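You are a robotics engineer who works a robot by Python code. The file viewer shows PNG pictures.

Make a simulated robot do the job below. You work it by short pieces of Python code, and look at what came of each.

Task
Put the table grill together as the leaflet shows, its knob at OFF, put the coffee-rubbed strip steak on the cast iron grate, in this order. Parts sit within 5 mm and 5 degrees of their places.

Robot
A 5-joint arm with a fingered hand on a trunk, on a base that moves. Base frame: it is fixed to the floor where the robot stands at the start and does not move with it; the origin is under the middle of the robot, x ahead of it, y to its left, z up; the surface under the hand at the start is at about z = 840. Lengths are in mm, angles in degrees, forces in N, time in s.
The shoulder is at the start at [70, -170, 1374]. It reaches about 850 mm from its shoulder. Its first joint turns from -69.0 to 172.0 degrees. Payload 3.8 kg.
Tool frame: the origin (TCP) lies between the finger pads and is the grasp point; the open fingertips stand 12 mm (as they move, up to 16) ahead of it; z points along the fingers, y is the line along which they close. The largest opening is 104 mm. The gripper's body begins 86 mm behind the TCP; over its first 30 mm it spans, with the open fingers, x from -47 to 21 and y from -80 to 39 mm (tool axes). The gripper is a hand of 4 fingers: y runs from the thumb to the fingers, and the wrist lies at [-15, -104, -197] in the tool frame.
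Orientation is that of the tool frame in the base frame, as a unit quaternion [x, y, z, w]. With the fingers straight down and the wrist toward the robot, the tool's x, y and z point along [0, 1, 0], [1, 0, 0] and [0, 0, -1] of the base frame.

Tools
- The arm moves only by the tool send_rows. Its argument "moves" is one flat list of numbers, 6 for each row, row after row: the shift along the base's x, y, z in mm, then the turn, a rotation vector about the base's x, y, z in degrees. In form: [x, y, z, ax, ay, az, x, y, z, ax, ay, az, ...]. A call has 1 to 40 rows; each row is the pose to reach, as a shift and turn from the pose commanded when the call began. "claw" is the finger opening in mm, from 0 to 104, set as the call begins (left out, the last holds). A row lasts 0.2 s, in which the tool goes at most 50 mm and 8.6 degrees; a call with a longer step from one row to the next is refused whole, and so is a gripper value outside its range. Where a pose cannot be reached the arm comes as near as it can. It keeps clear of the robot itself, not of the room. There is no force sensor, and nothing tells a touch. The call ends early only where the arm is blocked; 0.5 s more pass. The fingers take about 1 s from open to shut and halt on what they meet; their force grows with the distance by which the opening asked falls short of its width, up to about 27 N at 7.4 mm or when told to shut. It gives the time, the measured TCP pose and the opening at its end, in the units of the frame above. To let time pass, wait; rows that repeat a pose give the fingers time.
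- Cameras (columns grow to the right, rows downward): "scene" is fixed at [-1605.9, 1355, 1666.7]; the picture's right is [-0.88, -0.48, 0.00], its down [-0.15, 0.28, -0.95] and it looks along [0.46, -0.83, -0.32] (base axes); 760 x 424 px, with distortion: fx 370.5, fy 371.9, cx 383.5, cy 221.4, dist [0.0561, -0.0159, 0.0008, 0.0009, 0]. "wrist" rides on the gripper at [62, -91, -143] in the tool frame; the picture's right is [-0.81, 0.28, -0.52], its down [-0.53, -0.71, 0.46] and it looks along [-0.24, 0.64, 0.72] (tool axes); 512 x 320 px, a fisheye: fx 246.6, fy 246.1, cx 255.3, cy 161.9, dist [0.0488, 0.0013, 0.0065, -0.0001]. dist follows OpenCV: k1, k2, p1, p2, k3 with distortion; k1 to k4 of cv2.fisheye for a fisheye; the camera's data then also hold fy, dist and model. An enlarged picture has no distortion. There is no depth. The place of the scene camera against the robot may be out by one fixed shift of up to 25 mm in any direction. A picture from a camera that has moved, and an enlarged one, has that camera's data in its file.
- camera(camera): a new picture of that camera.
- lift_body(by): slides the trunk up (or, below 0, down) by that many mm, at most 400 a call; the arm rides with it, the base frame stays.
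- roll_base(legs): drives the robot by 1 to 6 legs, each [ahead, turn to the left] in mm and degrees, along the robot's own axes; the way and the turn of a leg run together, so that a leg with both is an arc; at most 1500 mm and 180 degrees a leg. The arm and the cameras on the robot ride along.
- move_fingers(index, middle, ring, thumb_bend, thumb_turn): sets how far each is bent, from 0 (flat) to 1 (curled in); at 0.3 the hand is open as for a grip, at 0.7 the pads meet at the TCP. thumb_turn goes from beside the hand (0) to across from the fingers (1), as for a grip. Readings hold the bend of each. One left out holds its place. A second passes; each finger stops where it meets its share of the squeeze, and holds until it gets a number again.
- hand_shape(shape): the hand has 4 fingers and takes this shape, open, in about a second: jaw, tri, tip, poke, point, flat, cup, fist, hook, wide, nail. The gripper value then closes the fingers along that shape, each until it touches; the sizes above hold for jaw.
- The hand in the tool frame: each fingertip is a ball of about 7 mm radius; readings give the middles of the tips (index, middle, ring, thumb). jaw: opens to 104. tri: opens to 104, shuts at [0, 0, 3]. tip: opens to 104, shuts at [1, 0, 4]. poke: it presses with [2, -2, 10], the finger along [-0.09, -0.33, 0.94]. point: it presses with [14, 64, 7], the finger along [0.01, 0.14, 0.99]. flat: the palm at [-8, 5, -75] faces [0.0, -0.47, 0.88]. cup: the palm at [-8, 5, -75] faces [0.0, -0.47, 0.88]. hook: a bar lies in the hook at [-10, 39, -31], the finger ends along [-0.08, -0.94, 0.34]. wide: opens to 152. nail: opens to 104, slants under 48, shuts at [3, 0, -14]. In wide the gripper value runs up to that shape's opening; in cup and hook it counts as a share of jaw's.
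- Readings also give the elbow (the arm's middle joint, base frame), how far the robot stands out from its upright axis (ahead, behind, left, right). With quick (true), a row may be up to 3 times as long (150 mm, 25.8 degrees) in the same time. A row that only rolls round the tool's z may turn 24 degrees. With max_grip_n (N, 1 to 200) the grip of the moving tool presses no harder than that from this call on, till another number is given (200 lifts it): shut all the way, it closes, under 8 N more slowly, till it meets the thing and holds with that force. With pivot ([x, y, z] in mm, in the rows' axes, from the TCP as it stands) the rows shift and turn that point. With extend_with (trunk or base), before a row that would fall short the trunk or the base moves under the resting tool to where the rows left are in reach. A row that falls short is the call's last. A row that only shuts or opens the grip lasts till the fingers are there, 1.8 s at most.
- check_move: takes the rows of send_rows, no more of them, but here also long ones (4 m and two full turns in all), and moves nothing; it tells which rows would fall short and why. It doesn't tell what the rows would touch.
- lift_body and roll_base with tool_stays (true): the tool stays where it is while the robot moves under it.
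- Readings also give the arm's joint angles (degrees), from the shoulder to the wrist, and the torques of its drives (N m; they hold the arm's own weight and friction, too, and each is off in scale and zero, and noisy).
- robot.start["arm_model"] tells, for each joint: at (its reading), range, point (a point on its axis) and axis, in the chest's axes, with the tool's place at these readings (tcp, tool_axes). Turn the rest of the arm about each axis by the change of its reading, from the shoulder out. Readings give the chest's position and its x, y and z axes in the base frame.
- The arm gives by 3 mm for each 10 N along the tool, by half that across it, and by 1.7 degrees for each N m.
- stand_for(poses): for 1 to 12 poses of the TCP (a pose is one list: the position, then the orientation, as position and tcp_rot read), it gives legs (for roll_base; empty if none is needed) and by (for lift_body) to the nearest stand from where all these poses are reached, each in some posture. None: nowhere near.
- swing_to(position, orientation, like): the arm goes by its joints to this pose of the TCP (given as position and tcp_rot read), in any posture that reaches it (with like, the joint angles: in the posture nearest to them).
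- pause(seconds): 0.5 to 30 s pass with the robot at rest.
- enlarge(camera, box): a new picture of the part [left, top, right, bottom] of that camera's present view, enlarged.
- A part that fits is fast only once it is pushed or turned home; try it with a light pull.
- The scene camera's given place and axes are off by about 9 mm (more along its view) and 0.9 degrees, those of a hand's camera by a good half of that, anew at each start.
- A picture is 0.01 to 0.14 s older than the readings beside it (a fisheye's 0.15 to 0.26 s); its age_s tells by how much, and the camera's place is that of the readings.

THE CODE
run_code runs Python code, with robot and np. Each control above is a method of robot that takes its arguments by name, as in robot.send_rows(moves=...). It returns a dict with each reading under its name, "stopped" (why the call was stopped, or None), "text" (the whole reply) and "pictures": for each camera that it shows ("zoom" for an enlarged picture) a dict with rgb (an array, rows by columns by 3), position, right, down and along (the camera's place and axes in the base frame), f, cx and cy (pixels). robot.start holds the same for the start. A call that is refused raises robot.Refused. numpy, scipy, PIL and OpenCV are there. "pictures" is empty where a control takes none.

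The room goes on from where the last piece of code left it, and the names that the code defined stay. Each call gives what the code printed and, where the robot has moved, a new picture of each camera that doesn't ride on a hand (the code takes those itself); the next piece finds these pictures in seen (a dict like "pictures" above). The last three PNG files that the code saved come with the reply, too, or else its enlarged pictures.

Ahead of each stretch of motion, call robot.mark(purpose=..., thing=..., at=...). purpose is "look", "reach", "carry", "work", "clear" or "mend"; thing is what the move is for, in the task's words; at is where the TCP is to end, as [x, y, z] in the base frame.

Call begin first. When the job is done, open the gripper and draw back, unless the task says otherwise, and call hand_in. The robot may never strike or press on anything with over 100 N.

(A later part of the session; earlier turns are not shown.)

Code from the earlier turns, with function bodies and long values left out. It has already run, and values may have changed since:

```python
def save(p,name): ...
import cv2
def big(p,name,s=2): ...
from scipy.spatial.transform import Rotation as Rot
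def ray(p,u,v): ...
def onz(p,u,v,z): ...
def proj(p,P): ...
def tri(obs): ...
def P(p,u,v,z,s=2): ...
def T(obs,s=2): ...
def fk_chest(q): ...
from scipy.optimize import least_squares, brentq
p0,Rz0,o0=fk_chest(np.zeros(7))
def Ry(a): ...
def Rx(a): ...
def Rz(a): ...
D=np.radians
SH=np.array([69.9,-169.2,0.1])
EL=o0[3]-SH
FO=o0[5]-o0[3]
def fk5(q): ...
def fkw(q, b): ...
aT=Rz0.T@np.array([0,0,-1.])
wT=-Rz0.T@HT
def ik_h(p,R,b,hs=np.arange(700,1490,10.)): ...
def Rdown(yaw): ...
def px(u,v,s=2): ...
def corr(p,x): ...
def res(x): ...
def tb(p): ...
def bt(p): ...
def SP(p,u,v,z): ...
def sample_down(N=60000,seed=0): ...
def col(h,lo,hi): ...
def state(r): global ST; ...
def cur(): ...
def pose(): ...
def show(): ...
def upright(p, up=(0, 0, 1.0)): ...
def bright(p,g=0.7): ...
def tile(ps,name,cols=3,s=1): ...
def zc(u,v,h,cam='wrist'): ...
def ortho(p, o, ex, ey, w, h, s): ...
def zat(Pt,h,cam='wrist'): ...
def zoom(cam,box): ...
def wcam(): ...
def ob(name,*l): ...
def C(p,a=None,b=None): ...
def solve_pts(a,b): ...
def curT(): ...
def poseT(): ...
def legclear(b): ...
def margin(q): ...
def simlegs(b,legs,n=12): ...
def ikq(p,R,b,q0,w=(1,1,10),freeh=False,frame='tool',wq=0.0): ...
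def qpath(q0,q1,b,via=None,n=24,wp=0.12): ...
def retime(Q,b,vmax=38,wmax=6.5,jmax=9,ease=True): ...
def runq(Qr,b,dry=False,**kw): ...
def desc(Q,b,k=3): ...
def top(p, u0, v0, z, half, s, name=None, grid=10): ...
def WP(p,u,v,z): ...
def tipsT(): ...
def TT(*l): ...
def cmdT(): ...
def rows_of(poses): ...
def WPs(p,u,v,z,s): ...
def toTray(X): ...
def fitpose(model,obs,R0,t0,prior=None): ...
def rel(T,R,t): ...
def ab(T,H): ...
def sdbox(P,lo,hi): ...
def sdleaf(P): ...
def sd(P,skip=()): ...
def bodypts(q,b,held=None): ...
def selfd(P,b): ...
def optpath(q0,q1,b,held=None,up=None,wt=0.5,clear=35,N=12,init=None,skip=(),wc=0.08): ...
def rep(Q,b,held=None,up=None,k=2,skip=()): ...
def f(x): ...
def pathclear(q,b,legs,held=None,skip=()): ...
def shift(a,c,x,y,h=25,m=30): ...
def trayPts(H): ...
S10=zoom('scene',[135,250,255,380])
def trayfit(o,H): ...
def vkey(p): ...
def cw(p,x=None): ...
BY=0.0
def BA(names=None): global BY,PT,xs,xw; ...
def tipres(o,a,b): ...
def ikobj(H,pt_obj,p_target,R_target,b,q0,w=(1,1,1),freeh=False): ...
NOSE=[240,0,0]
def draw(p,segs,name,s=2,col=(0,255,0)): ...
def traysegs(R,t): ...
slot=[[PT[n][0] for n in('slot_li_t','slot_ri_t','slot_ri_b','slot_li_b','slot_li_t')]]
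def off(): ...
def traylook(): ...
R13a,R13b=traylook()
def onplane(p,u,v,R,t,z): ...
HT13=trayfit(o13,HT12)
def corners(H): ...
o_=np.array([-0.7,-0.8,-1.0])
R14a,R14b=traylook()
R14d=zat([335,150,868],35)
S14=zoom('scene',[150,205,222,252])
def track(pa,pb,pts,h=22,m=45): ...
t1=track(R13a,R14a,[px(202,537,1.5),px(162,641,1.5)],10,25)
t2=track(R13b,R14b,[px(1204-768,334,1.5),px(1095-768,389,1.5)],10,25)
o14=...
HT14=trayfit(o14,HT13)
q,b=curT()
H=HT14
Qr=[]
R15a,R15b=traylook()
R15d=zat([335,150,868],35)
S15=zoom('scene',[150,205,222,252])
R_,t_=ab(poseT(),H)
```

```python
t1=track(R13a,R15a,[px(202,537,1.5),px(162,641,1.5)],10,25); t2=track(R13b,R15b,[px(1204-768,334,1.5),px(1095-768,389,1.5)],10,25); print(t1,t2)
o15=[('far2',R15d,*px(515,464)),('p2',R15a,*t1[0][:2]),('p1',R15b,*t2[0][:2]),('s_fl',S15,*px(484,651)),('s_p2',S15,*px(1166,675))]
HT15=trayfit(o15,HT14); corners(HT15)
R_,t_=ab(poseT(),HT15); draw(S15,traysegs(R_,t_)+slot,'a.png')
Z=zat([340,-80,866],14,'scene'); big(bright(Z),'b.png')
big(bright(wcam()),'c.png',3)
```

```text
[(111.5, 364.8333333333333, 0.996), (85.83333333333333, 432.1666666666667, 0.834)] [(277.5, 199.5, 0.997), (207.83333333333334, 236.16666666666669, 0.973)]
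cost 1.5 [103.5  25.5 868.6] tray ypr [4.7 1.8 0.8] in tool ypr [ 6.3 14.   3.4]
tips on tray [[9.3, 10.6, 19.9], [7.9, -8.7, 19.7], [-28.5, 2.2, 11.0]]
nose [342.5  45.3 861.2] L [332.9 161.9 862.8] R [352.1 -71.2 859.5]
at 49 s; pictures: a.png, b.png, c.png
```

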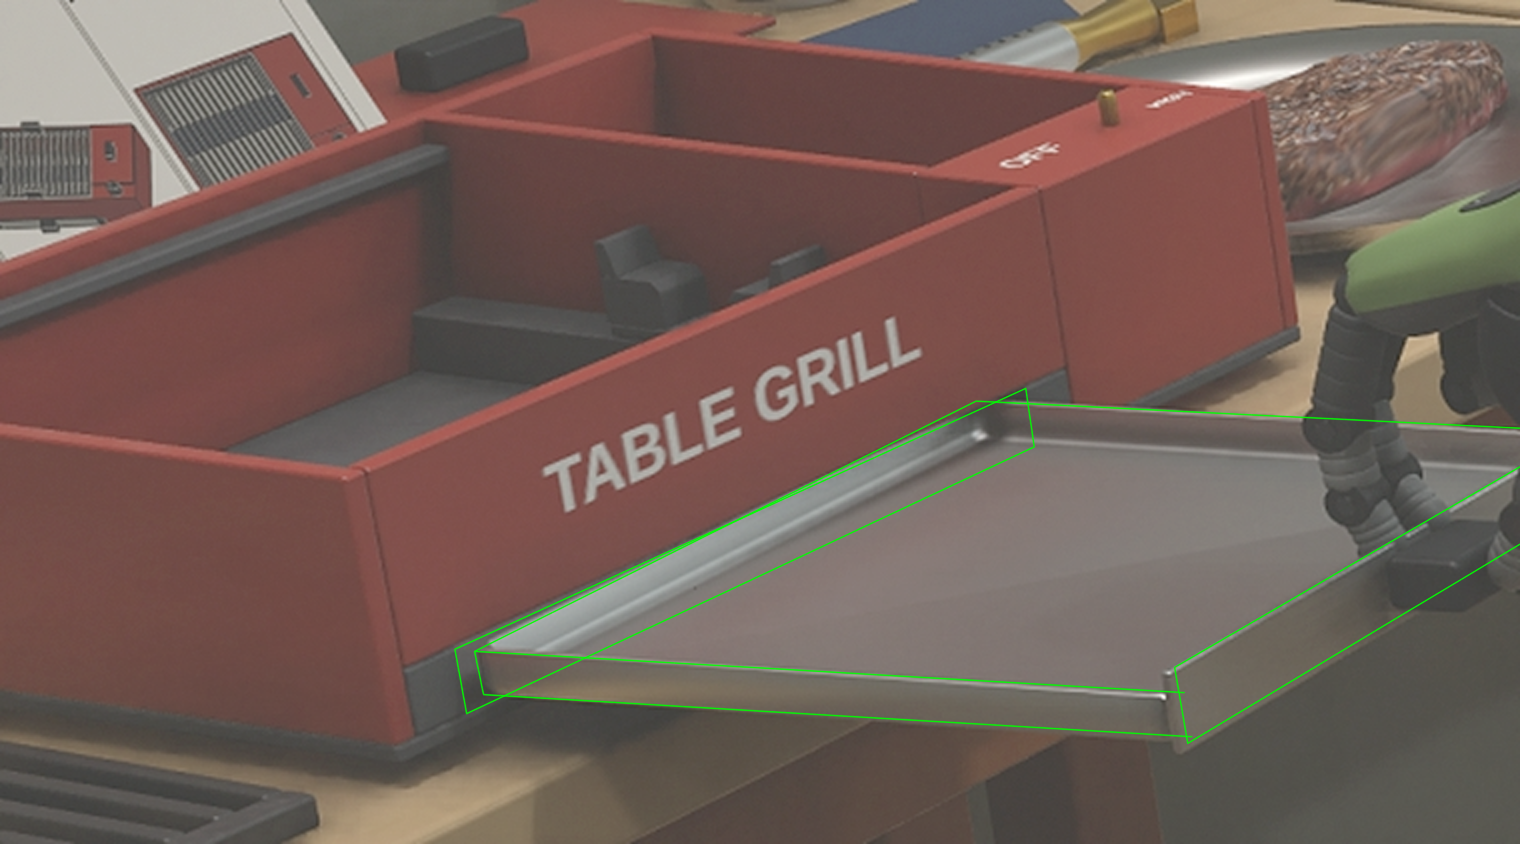

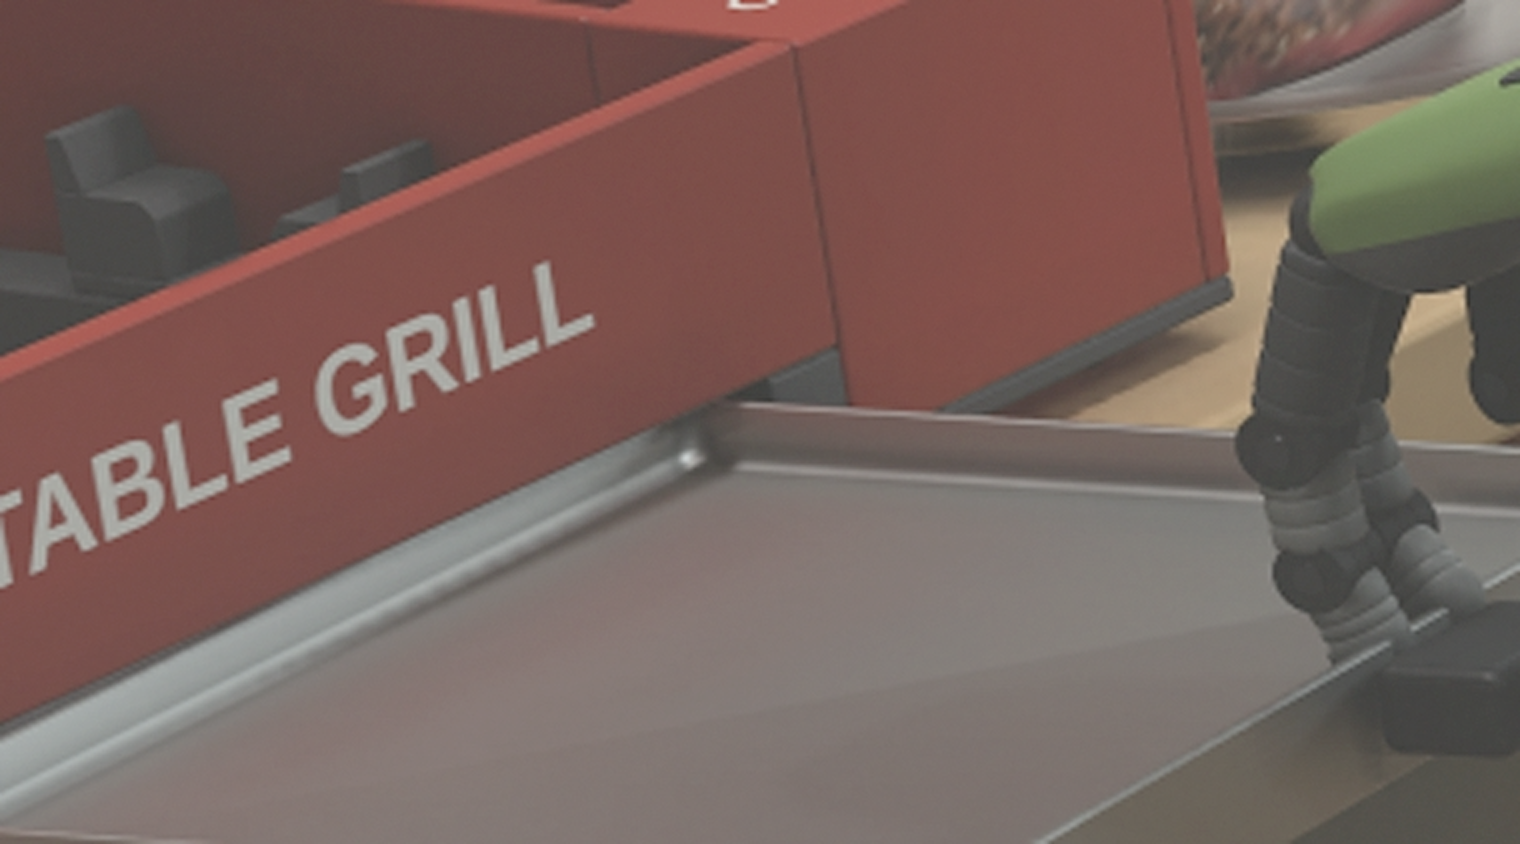

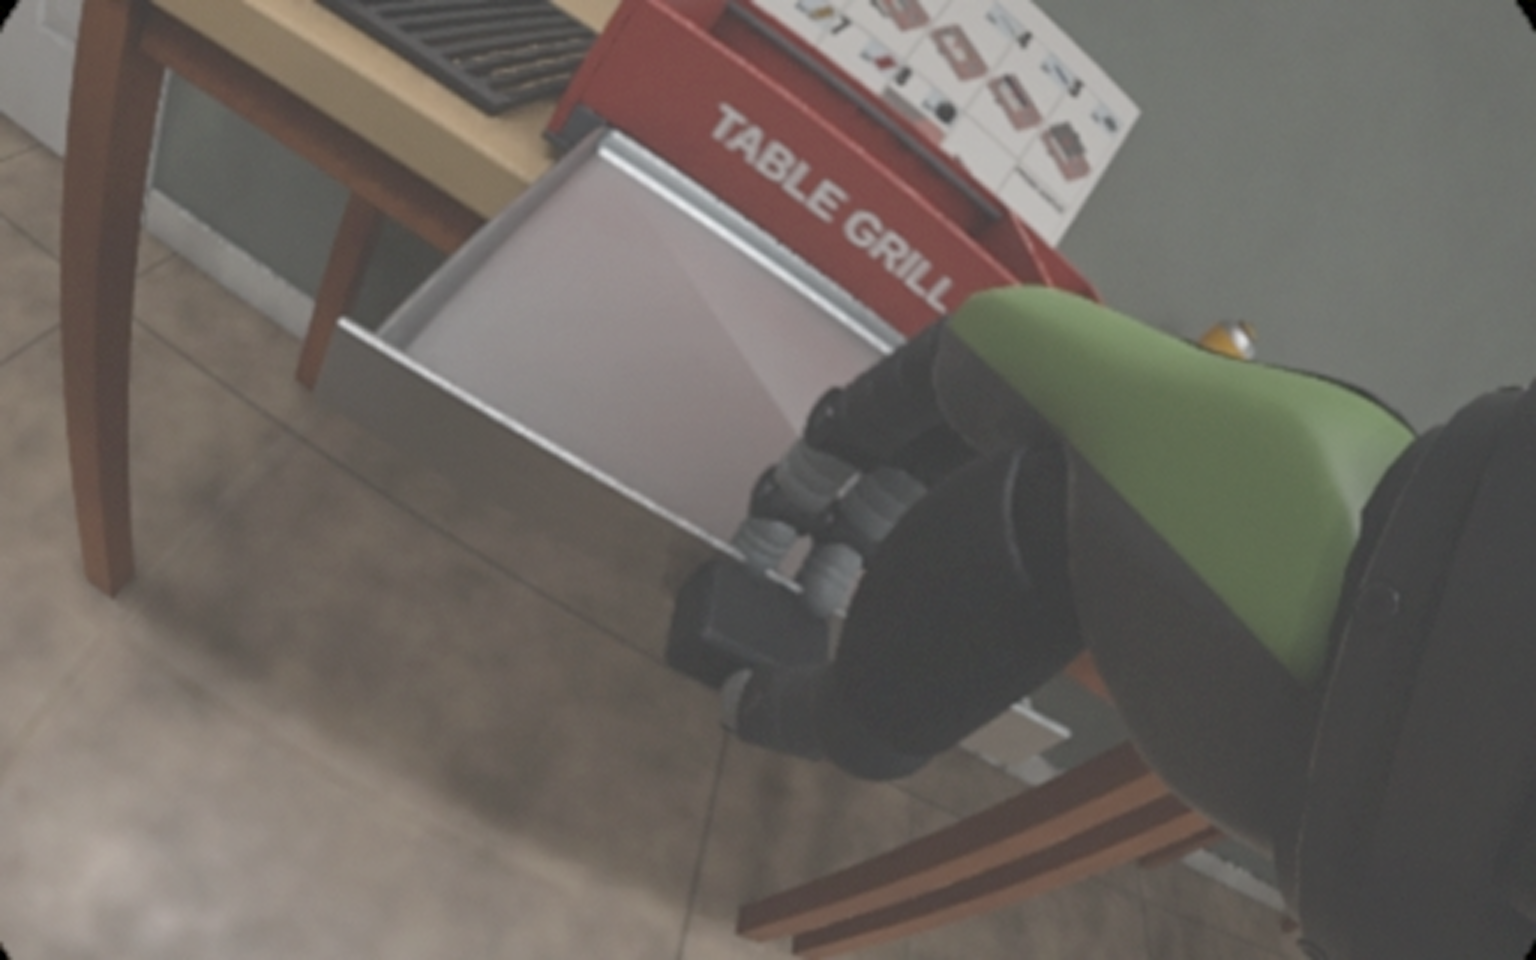

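```python
q,b=curT(); H=HT15; R0_,t0_=ab(poseT(),H); RC=[240,-115,1.6]
print(t0_+R0_@np.array(RC))
pT,RT=poseT(); Qr=[]
Rg=Rx(D(0.8))@Ry(D(0.6))@RT
for d in ([0,-1,-3.5],[1,-2,-6.5],[5,-5,-6.5],[9,-8,-6.5]):
    qq,_,ep,er=ikq(pT+np.array(d)-o_,Rg,b,q,w=(3,3,0.3),frame='world'); Qr.append(qq)
    R_,t_=ab(fkw(qq,b)[:2],H); print(qq,er,t_+R_@np.array(RC)+o_,t_+R_@np.array([240,117,0])+o_)
runq(Qr,b); print(ST['fingertips'])
R16a,R16b=traylook(); R16d=zat([335,150,868],35); S16=zoom('scene',[150,205,222,252])
corners(H); R_,t_=ab(poseT(),H)
draw(S16,slot,'a.png'); draw(R16d,slot,'b.png');
```

```text
[352.  -69.3 861.2]
[ -2.5   1.6 103.3 -52.    1.5] [-0.  -0.  -0.8] [350.5 -73.3 853.7] [334.4 158.1 858.6]
[ -2.4   1.7 102.6 -51.4   1.7] [-0.  -0.  -0.9] [351.3 -74.7 850.7] [335.7 156.7 855.6]
[ -1.7   2.1 101.9 -51.3   2.2] [-0.  -0.  -1.2] [354.7 -79.2 850.7] [340.4 152.3 855.6]
[ -1.1   2.5 101.1 -51.3   2.6] [-0.  -0.  -1.5] [358.1 -83.6 850.7] [345.2 148.  855.6]
t 51.3 stopped None | tcp(table) [104.4  18.9 882.1] w 20.3 | base(table) [-413.1  203.6 1373.6] hd -1.19 | q [ -1.2   2.4 101.2 -50.9   2.5] | model err [-0.7  1.   0.9] [ 0.2 -0.  -0.1]
[[9.9, 17.0, 4.7], [-9.5, 17.8, 3.3], [-25.6, -4.4, -65.9], [-1.2, -20.4, 3.1]]
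nose [352.7  32.6 854. ] L [345.8 149.4 856.9] R [359.6 -84.2 851.2]
at 51 s; pictures: scene, a.png, b.png
```

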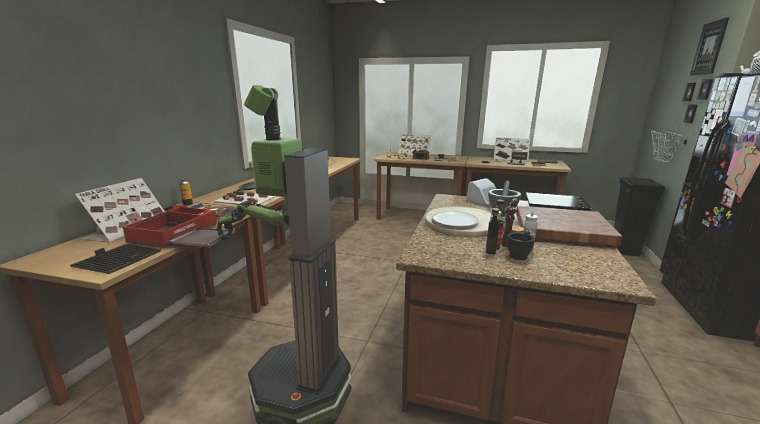

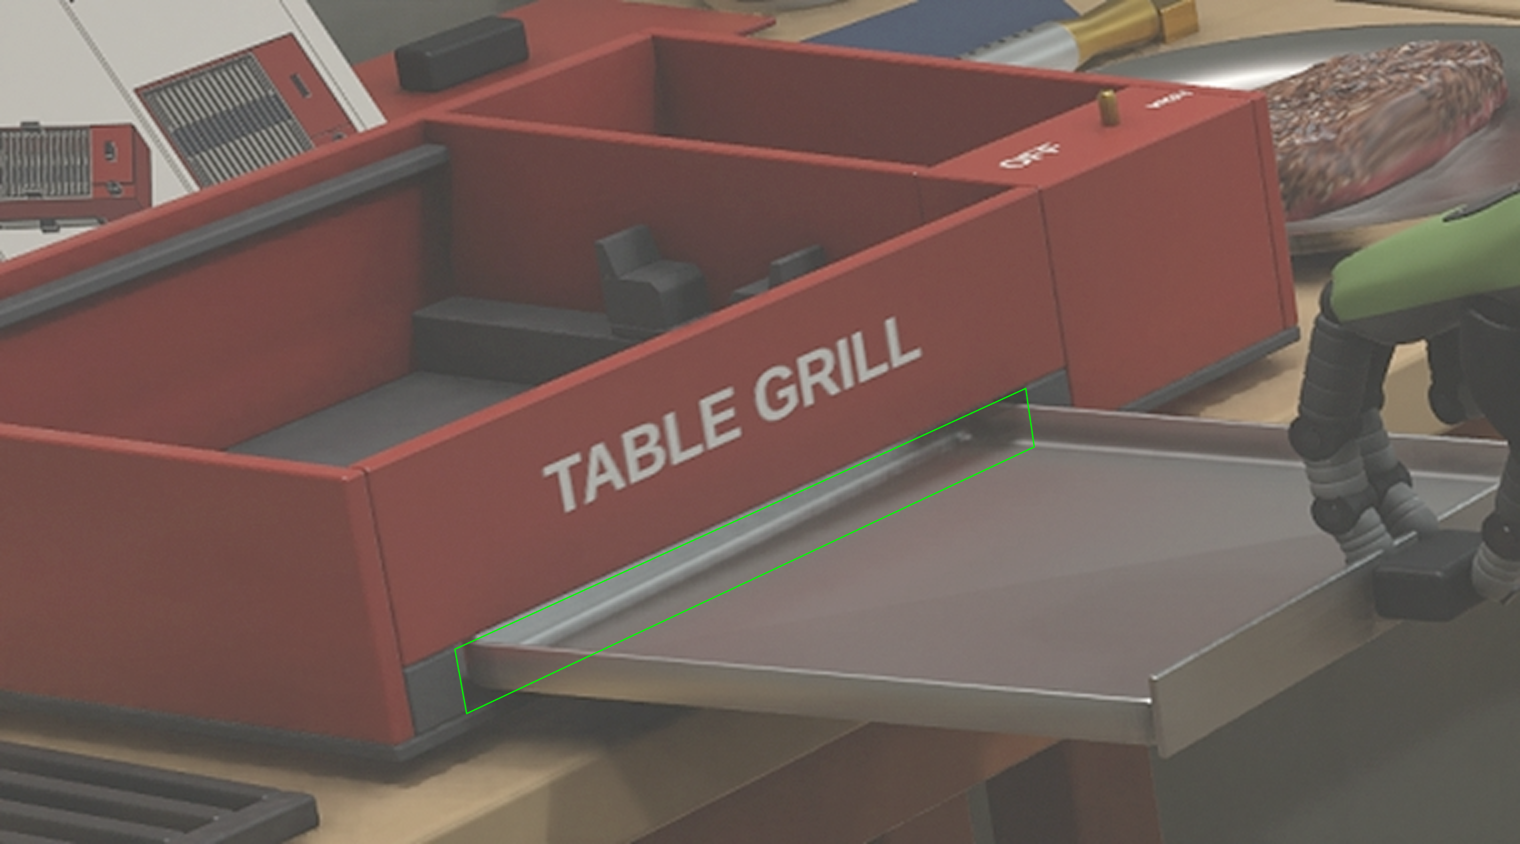

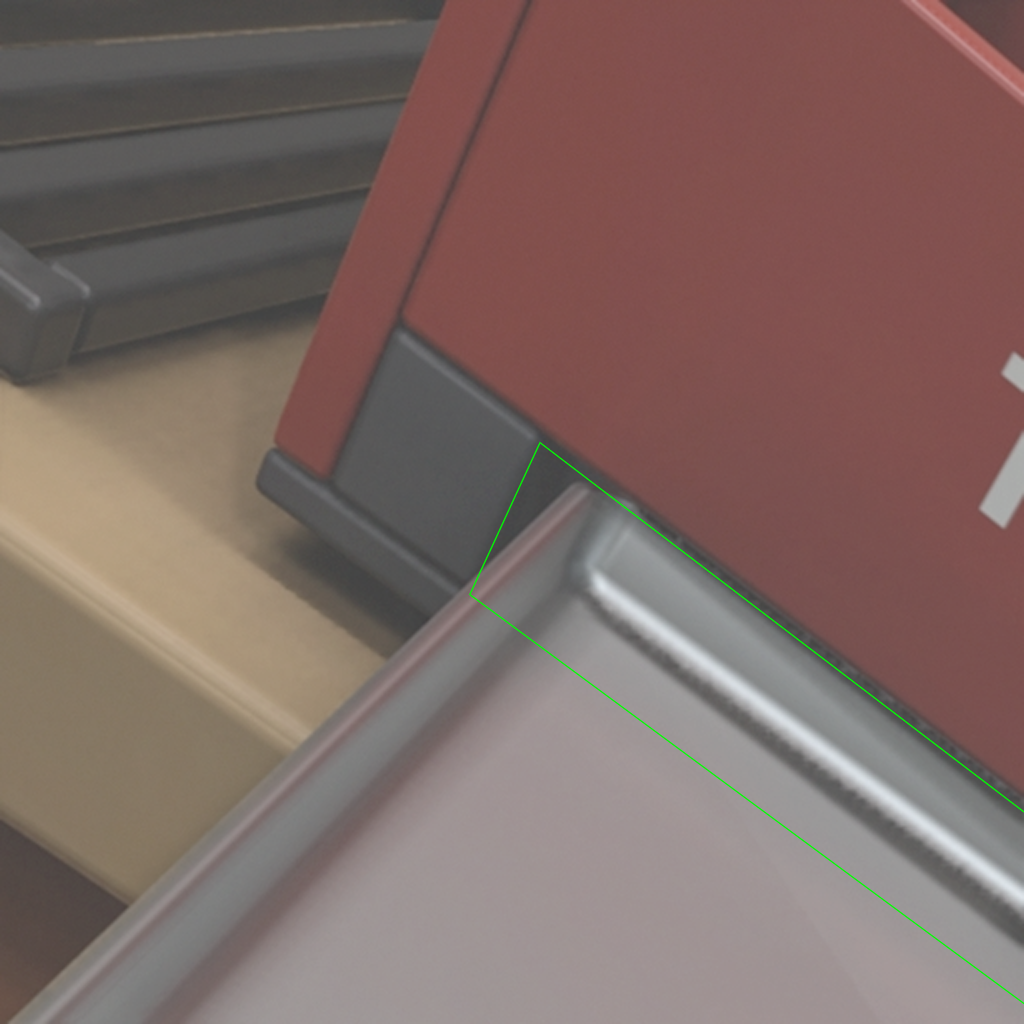

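```python
robot.mark(purpose='work',thing='drip tray',at=bt([275,40,877]).tolist())
q,b=curT(); pT,RT=poseT(); print(Rot.from_matrix(RT@Rdown(0).T).as_euler('ZYX',degrees=True))
def Rh(pitch,roll=0,yaw=0): return Rz(D(yaw))@Ry(D(pitch))@Rx(D(roll))@Rdown(0)
Qr=[]
for p_,rl in (([109,19,882],-1.5),([117,20,881.5],-1.7),([128,24,881],-1.9),([141,30,880],-2),([154,35,879.5],-2.2)):
    qq,_,ep,er=ikq(np.array(p_)-o_,Rh(-12,rl),b,q,w=(3,3,0.3),frame='world'); Qr.append(qq); print(qq,er)
runq(Qr,b); print(ST['fingertips'],ST['joint torques'])
S17=zoom('scene',[150,205,222,252]); draw(S17,slot,'a.png'); big(bright(wcam()),'b.png',3)
```

```text
[ -2.6 -12.1  -0.7]
[ -0.1   2.3 100.1 -51.1   1.1] [-0.  -0.  -1.6]
[  1.2   2.1  98.6 -50.8   0.5] [-0.  -0.  -1.2]
[  3.1   1.4  96.4 -50.4  -0.5] [-0.  -0.  -0.5]
[  5.3   0.6  93.6 -49.8  -1.7] [ 0.  -0.   0.3]
[  7.5   0.   90.8 -49.2  -2.8] [ 0.  -0.   1.1]
t 52.9 stopped None | tcp(table) [154.6  34.8 880.6] w 20.4 | base(table) [-413.2  203.4 1373.6] hd -1.19 | q [  7.6   0.1  90.8 -49.4  -2.5] | model err [0.6 0.1 0.9] [0.1 0.1 0.2]
[[9.1, 18.6, 4.0], [-8.2, 17.1, 2.9], [-25.6, -4.4, -65.9], [3.3, -19.3, 2.6]] [11.92, -0.59, -0.96, 7.25, 0.05, 1.46, 0.31]
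at 53 s; pictures: scene, a.png, b.png
```

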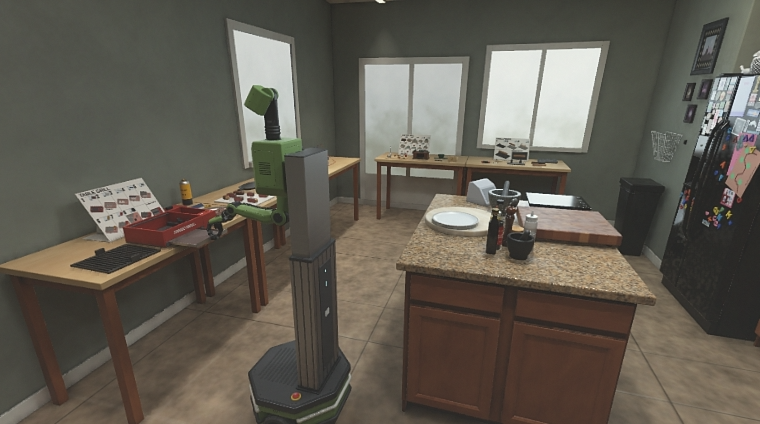

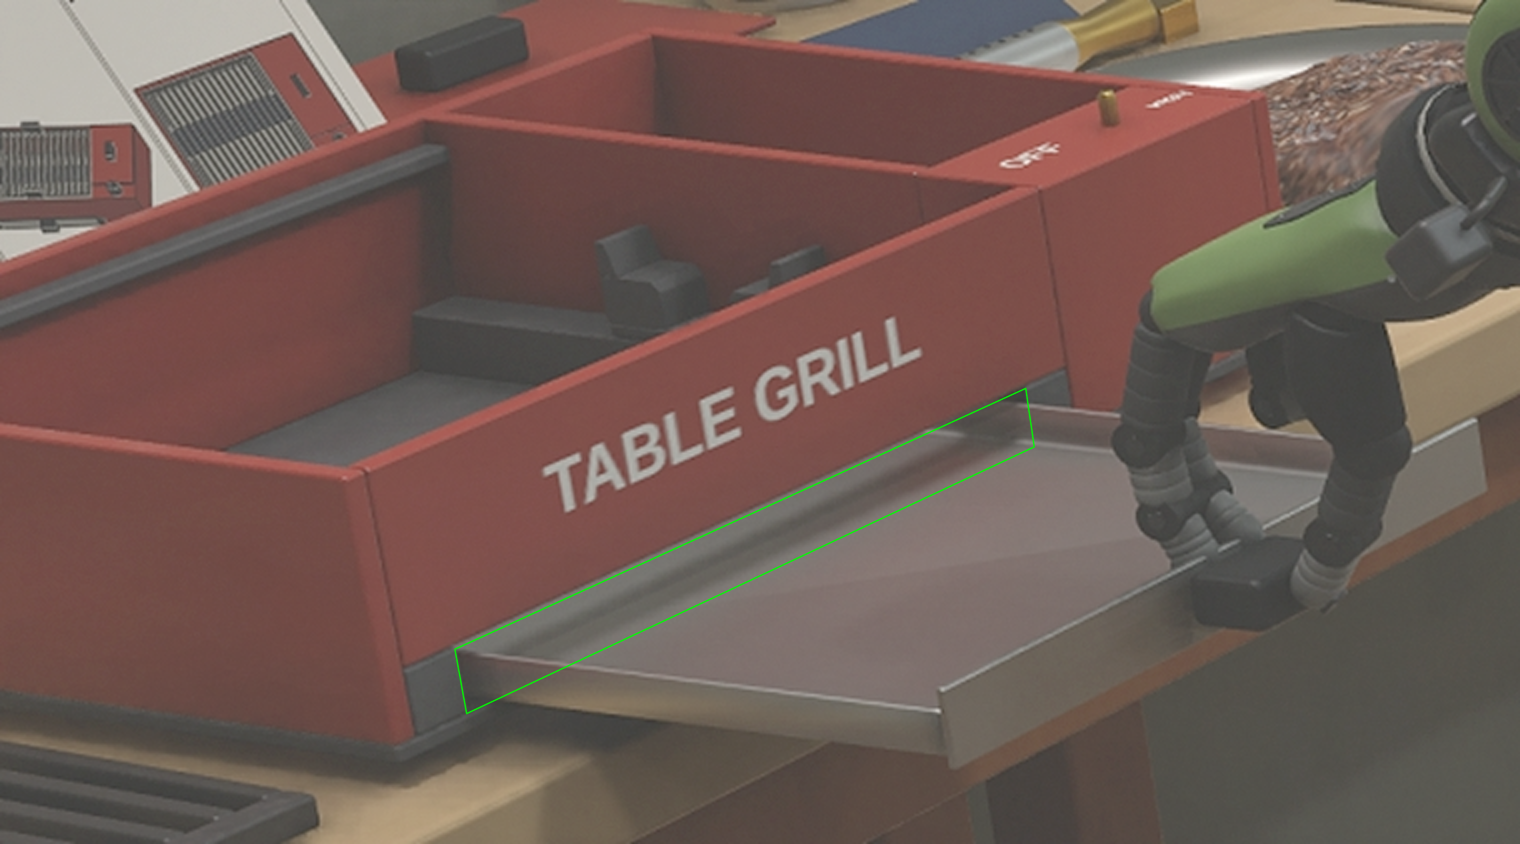

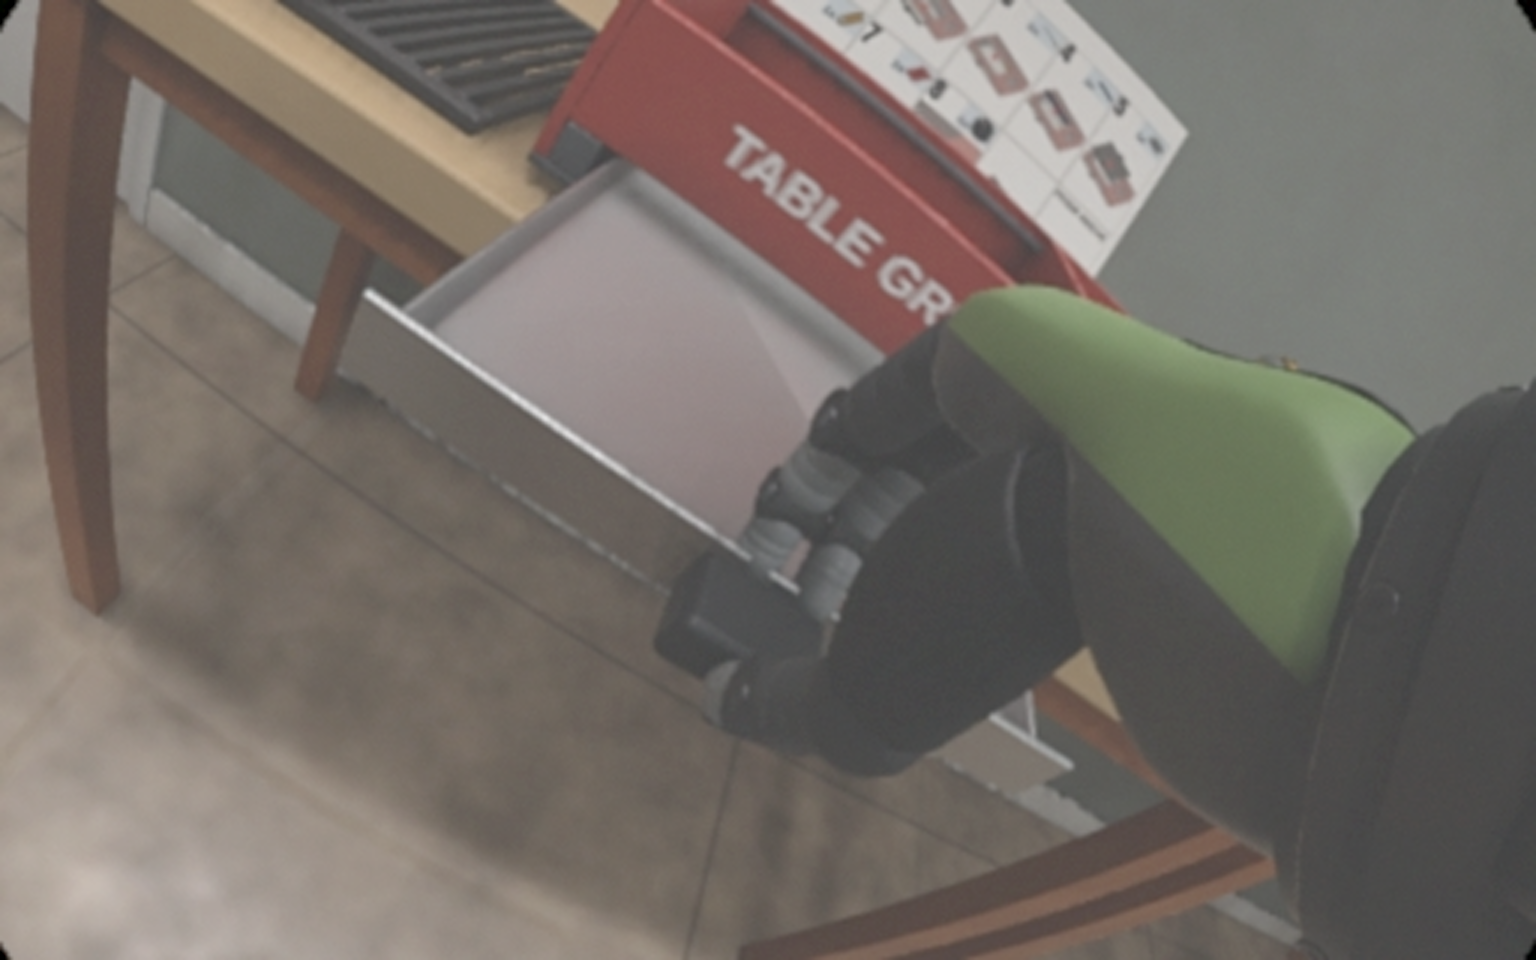

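```python
q,b=curT(); Qr=[]
for p_ in ([170,37.5,879],[195,39,878],[222,39.5,877.5],[249,39.5,877],[268,39.5,877],[275,39.5,877]):
    qq,_,ep,er=ikq(np.array(p_)-o_,Rh(-13,-2.2),b,q,w=(3,3,0.3),frame='world'); Qr.append(qq)
runq(Qr,b); print(ST['fingertips'],ST['joint torques']); print(tipsT())
S18=zoom('scene',[150,205,222,252]); draw(S18,slot,'a.png')
```

```text
t 55.5 stopped None | tcp(table) [276.5  40.  878.5] w 19.9 | base(table) [-413.   203.2 1373.6] hd -1.19 | q [ 30.2  -0.7  56.4 -36.6  -3.6] | model err [0.1 1.4 1.1] [ 0.  -0.1 -0.1]
[[9.9, 17.9, 4.0], [-8.7, 16.3, 3.4], [-25.6, -4.4, -65.9], [3.3, -19.3, 2.6]] [17.43, -1.57, -0.73, 6.78, 0.04, 1.71, 0.05]
[[294.6  50.4 878.2]
 [293.4  31.8 879.1]
 [258.2  16.3 942.7]
 [258.2  42.6 871.6]]
at 55 s; pictures: scene, a.png
```

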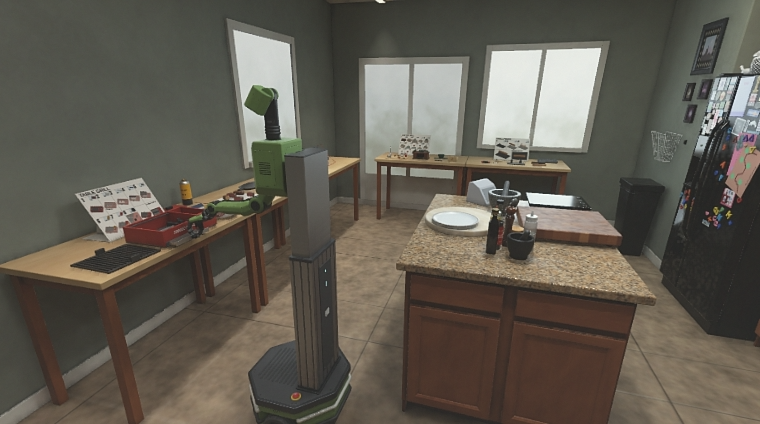

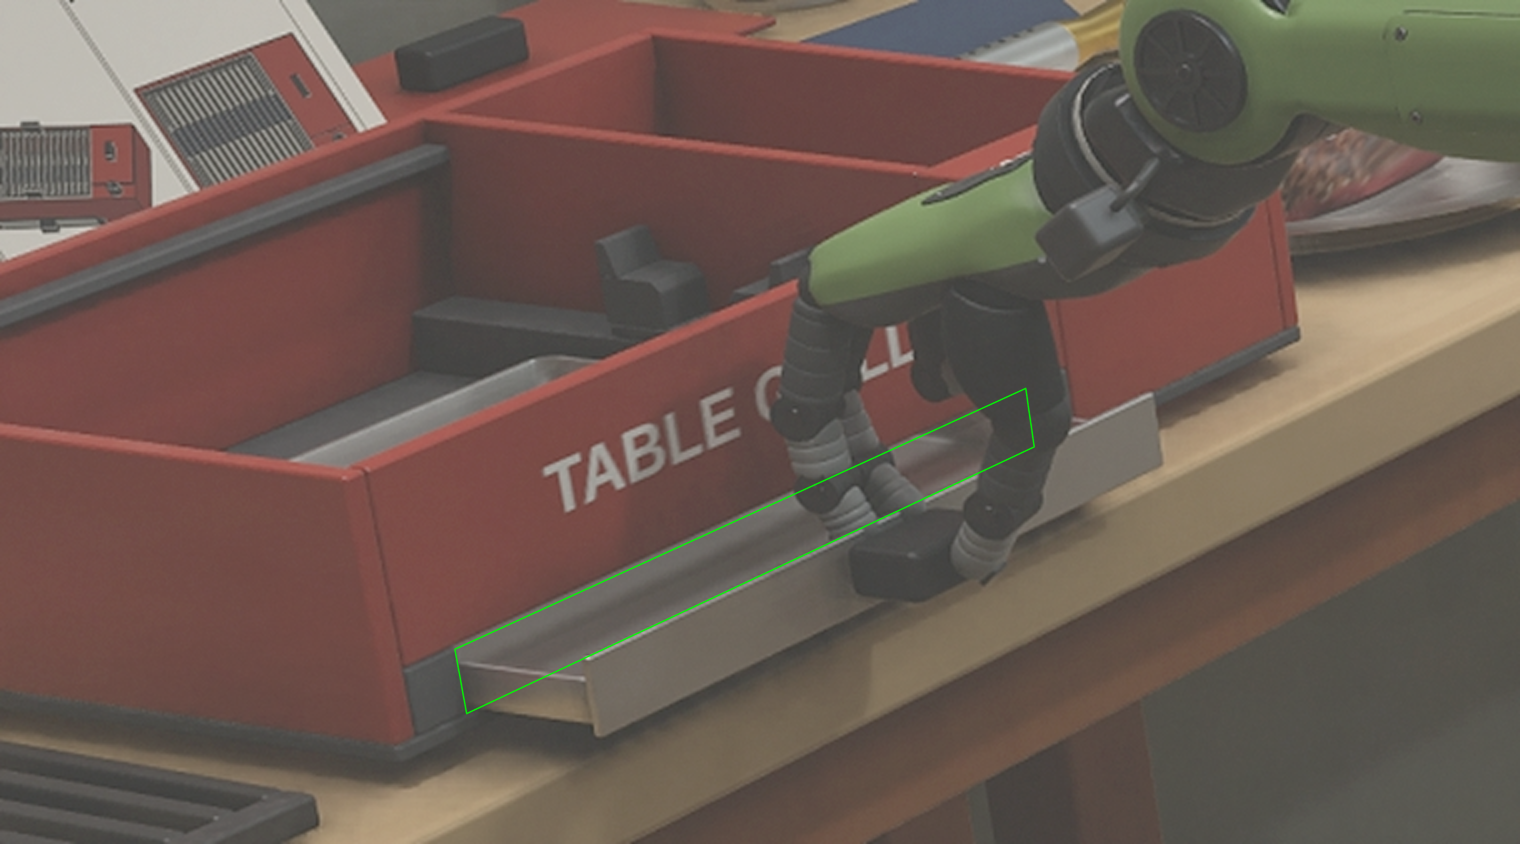

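```python
q,b=curT(); Qr=[]; F=np.array([0,26,4.])
pT,RT=poseT(); print(pT+RT@F)
seq=[([300.5,40,879],-13),([300.5,40,879],-13),([299,40,889],-14),([290,40,898],-17),([270,40,900],-21),([252,40,893],-24),([246,40,879],-25),([248,40,869],-25),([262,40,868],-25),([280,40,868],-25),([295,40,868],-25),([304,40,868],-25),([307.5,40,868],-25)]
for f_,pt_ in seq:
    R=Rh(pt_,-1.5); qq,_,ep,er=ikq(np.array(f_)-R@F-np.array([0,-.8,-1]),R,b,q,w=(3,3,0.3),frame='world'); Qr.append(qq)
runq(Qr,b,claw=38); print(ST['fingertips'],ST['joint torques']); print(tipsT())
S19=zoom('scene',[150,205,222,252]); draw(S19,slot,'a.png'); W19=zat([338,160,868],35); draw(W19,slot,'b.png')
```

```text
[302.7  40.8 880.4]
t 58.5 stopped None | tcp(table) [279.9  42.5 863.6] w 36.5 | base(table) [-415.2  205.2 1373.8] hd -1.19 | q [ 26.4  -0.7  52.1 -16.2  -2. ] | model err [-0.9  1.6 -0.1] [-0.1  0.1 -0. ]
[[8.6, 25.1, 4.5], [-9.1, 19.6, 1.9], [-25.4, -6.1, -55.6], [-0.1, -26.2, 2.1]] [16.34, 0.99, -0.75, 5.4, 0.06, 1.4, 0.08]
[[304.5  51.3 870.1]
 [298.5  33.6 870.5]
 [250.6  18.  911.7]
 [257.2  42.1 850.5]]
at 58 s; pictures: scene, a.png, b.png
```

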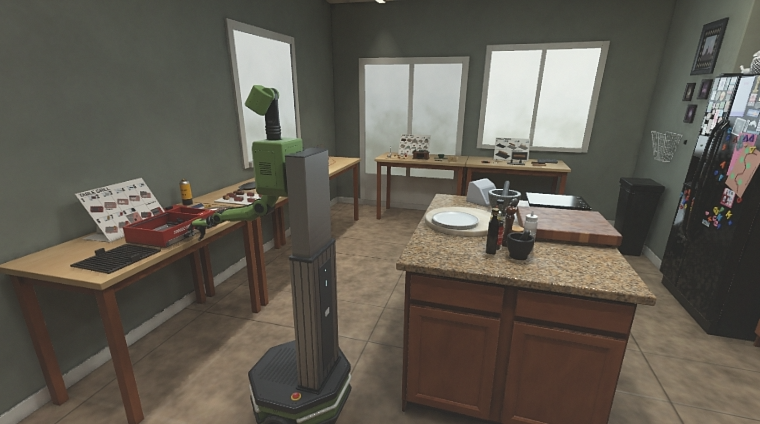

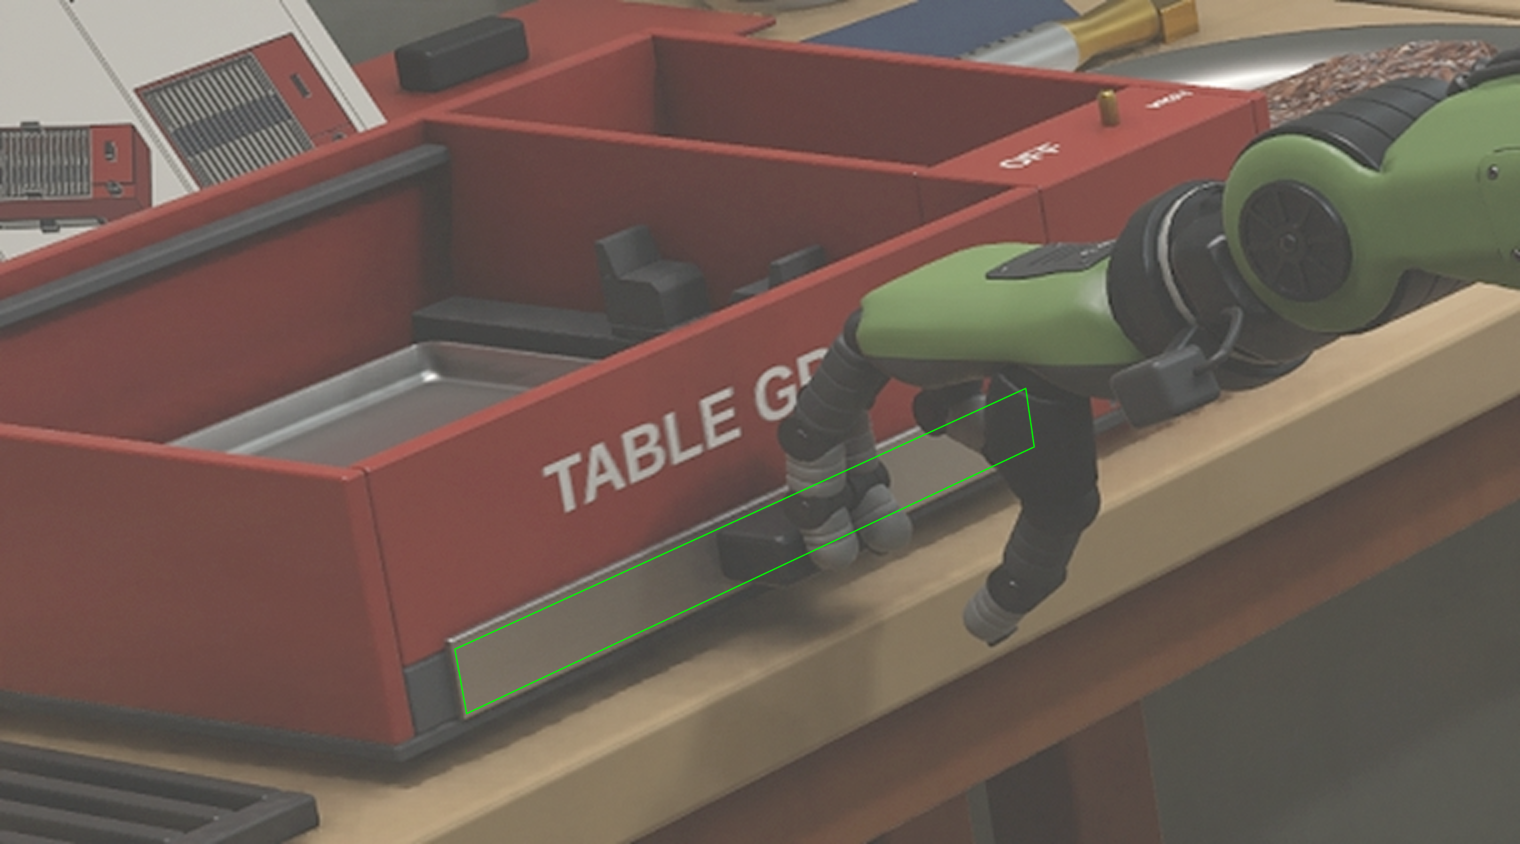

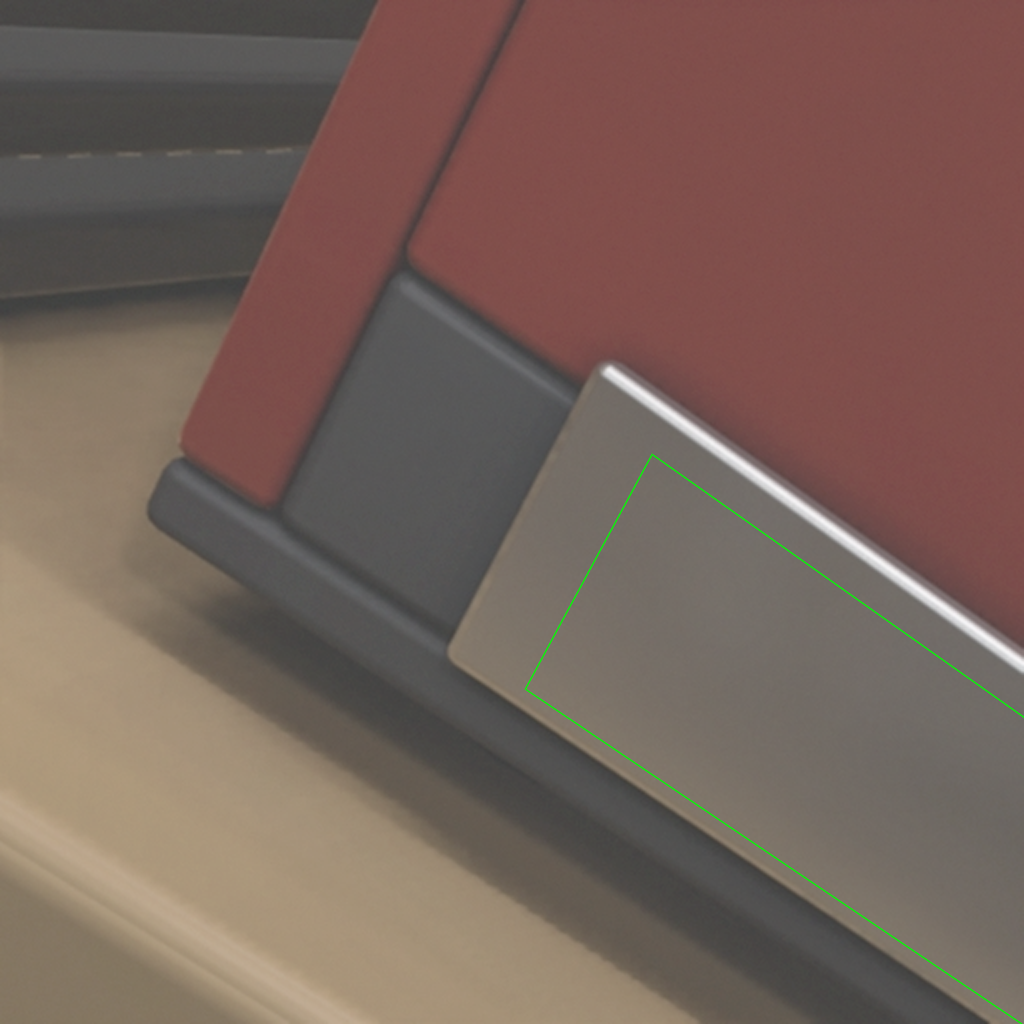

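```python
def ik_hd(p,R,bxy,h,hds=np.arange(-60,150,6.),low=True):
    """headings at which pose p,R is reached exactly with the chest at h"""
    out=[]
    W0=np.array(p,float)+R@wT; a0=R@aT
    def geo(hd,s1,s2):
        B=Rz(D(hd)); d=B.T@(W0-np.array([bxy[0],bxy[1],h]))-SH; a=B.T@a0
        n=np.cross(d,a); n=s1*n/(np.linalg.norm(n)+1e-12); x=np.array([n[2],0,-n[0]]); x=s2*x/(np.linalg.norm(x)+1e-12)
        R1=np.stack([x,n,np.cross(x,n)],1); f=R1.T@d-EL
        return np.linalg.norm(f)-np.linalg.norm(FO),R1,f,B
    for s1 in (1,-1):
      for s2 in (1,-1):
        hh=np.arange(hds[0],hds[-1],1.5); v=[geo(x,s1,s2)[0] for x in hh]
        for i in range(len(hh)-1):
            if v[i]*v[i+1]<0:
                hd=brentq(lambda x:geo(x,s1,s2)[0],hh[i],hh[i+1]); e,R1,f,B=geo(hd,s1,s2)
                if abs(e)>0.5: continue
                q1=np.arctan2(R1[2,0],R1[0,0]); q2=np.arctan2(R1[1,2],R1[1,1]); q4=np.arctan2(f[0],-f[2])-np.arctan2(FO[0],-FO[2])
                M=(R1@Ry(-q4)).T@B.T@R@Rz0.T
                q=(np.degrees([q1,q2,q4,np.arctan2(-M[0,2],M[2,2]),np.arctan2(-M[1,0],M[1,1])])+180)%360-180
                if margin(q)>0 and (not low or q[1]<70): out.append((hd,q))
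    return out
def fmt(so): return ' '.join('%d%s'%(hd,np.round(q).astype(int).tolist()) for hd,q in so).replace(', ',',')
for h in (1374,1300):
  for B in ((-40,-230),(0,-230),(0,-300),(40,-300),(0,-370)):
    print(h,B,'|',' | '.join(fmt(ik_hd(p,Rdown(y),B,h)) for p,y in (([648,-398,855],0),([724,-387,855],-4),([470,40,890],0))))
```

```text
1374 (-40, -230) |  |  | 78[-11,38,106,-90,88]
1374 (0, -230) | -3[32,-2,55,-49,-3] | 7[45,7,28,-37,8] 75[-63,66,58,-8,136] | 83[-18,39,112,-94,96]
1374 (0, -300) | 13[21,8,71,-56,13] | 20[33,14,50,-48,20] | 87[-9,37,104,-95,94]
1374 (40, -300) | 14[13,9,82,-60,15] | 20[23,15,65,-55,23] | 92[-14,38,109,-99,100]
1374 (0, -370) | 28[13,18,79,-60,30] | 32[26,21,58,-53,33] 120[-56,34,8,20,149] | 92[-1,37,93,-94,92]
1300 (-40, -230) | -2[39,-2,56,-58,-2] | 6[55,7,25,-43,6] | 73[-2,36,115,-103,78]
1300 (0, -230) | -2[31,-2,71,-65,-3] | 5[42,6,51,-56,7] | 77[-8,37,121,-107,85]
1300 (0, -300) | 11[23,7,83,-70,11] | 17[34,13,64,-63,18] | 82[-1,37,113,-107,85]
1300 (40, -300) | 12[16,8,94,-73,12] | 17[26,13,77,-68,20] | 86[-6,37,119,-112,91]
1300 (0, -370) | 24[17,15,90,-73,25] | 28[28,19,70,-67,29] | 88[6,37,103,-106,85]
at 58 s; pictures: none, as the robot has not moved
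```

```python
robot.mark(purpose='clear',thing='drip tray',at=bt([150,20,1010]).tolist())
q,b=curT()
qh=ikq(np.array([b[0],b[1],0])+Rz(D(b[2]))@np.array([560,-230,1010.]),Rh(0,0,b[2]-12),b,np.array([10,12,100,-75,18.]),w=(1,1,1))[0]
Q=retime(qpath(q,qh,b,via=[[225,42,875]],n=12),b,vmax=40); rep(Q,b); runq(Q,b)
r=state(robot.hand_shape(shape='jaw'))
q,b=curT()
def plan3(b,goal,R1,R2,a0):
    """arc, straight, arc"""
    def legs(x):
        a1=x[0]; a2=goal[2]-b[2]-a1
        return [[R1*abs(D(a1)),a1],[x[1],0],[R2*abs(D(a2)),a2]]
    s=least_squares(lambda x:simlegs(b,legs(x))[-1][:2]-np.array(goal[:2]),a0); return [[float(u),float(v)] for u,v in legs(s.x)]
legs=plan3(b,[0,-370,28],200,120,[-60,400]); print(np.array(legs)); pathclear(q,b,legs)
```

```text
[26, -1, 55, -20, -1] [274, 44, 865] clr 18(3) self 63 tilt 23
[23, 0, 67, -37, 2] [248, 37, 879] clr 36(3) self 55 tilt 16
[21, 2, 79, -53, 5] [218, 23, 905] clr 62(3) self 55 tilt 9
[19, 4, 91, -70, 8] [185, 1, 944] clr 101(3) self 62 tilt 4
[19, 8, 104, -86, 12] [149, -29, 996] clr 156(0) self 79 tilt 1
[19, 9, 107, -89, 12] [140, -36, 1010] clr 169(0) self 85 tilt 2
t 61.0 stopped None | tcp(table) [ 139.1  -36.8 1009.5] w 38.9 | base(table) [-413.1  203.  1373.2] hd -1.19 | q [ 18.9   9.2 107.2 -90.3  12.1] | model err [-0.1  0.4  1. ] [-0.  -0.1 -0.1]
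[[281.9 -80.8]
 [315.    0. ]
 [230.3 110. ]]
leg clear 56 arm clear 105 at step 36 end [  -0. -370.   28.] base u range -413 -0
at 62 s; pictures: scene
```

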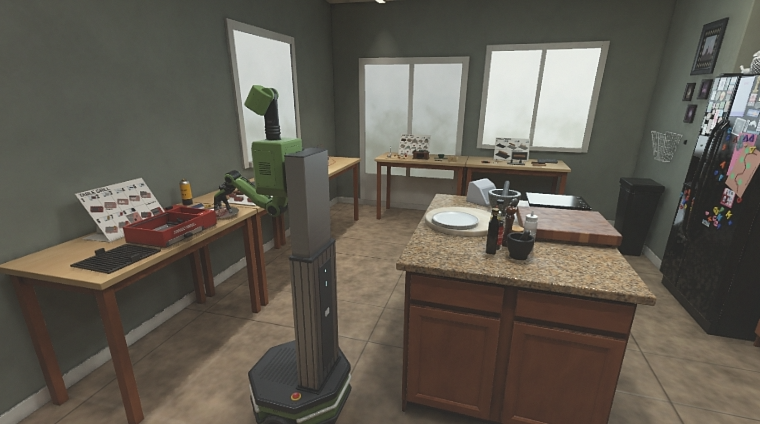

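```python
print([SP(S10,u,v,0) for u,v in ((1157,416),(1122,408),(1178,396),(1212,368),(1228,349))])
B=(0,-335); print(fmt(ik_hd([648,-398,853],Rdown(0),B,1373.5)),'|',fmt(ik_hd([470,40,888],Rdown(0),B,1373.5)))
legs=plan3(b,[0,-335,20.5],200,120,[-60,400]); print(np.array(legs)); pathclear(q,b,legs)
robot.mark(purpose='reach',thing='burner tube',at=bt([648,-398,855]).tolist())
r=state(robot.roll_base(legs=legs)); show()
W20=wcam(); big(bright(W20),'a.png',3)
```

```text
[array([ 343.8, -519. ,    0. ]), array([ 394.1, -522.3,    0. ]), array([ 344.2, -564.4,    0. ]), array([ 339.3, -631.6,    0. ]), array([ 344.4, -676.3,    0. ])]
21[17,13,75,-58,21] | 90[-5,37,99,-94,93]
[[268.  -76.8]
 [298.9   0. ]
 [206.3  98.5]]
leg clear 76 arm clear 117 at step 35 end [   0.  -335.    20.5] base u range -413 0
t 72.0 stopped None | tcp(table) [ 595.6 -359.3 1009.3] w 101.1 | base(table) [  -6.8 -343.3 1373.3] hd 20.76 | q [ 19.    9.1 107.1 -90.3  12. ] | model err [-0.8  1.   1.4] [-0.   0.   0.1]
at 72 s; pictures: scene, a.png
```

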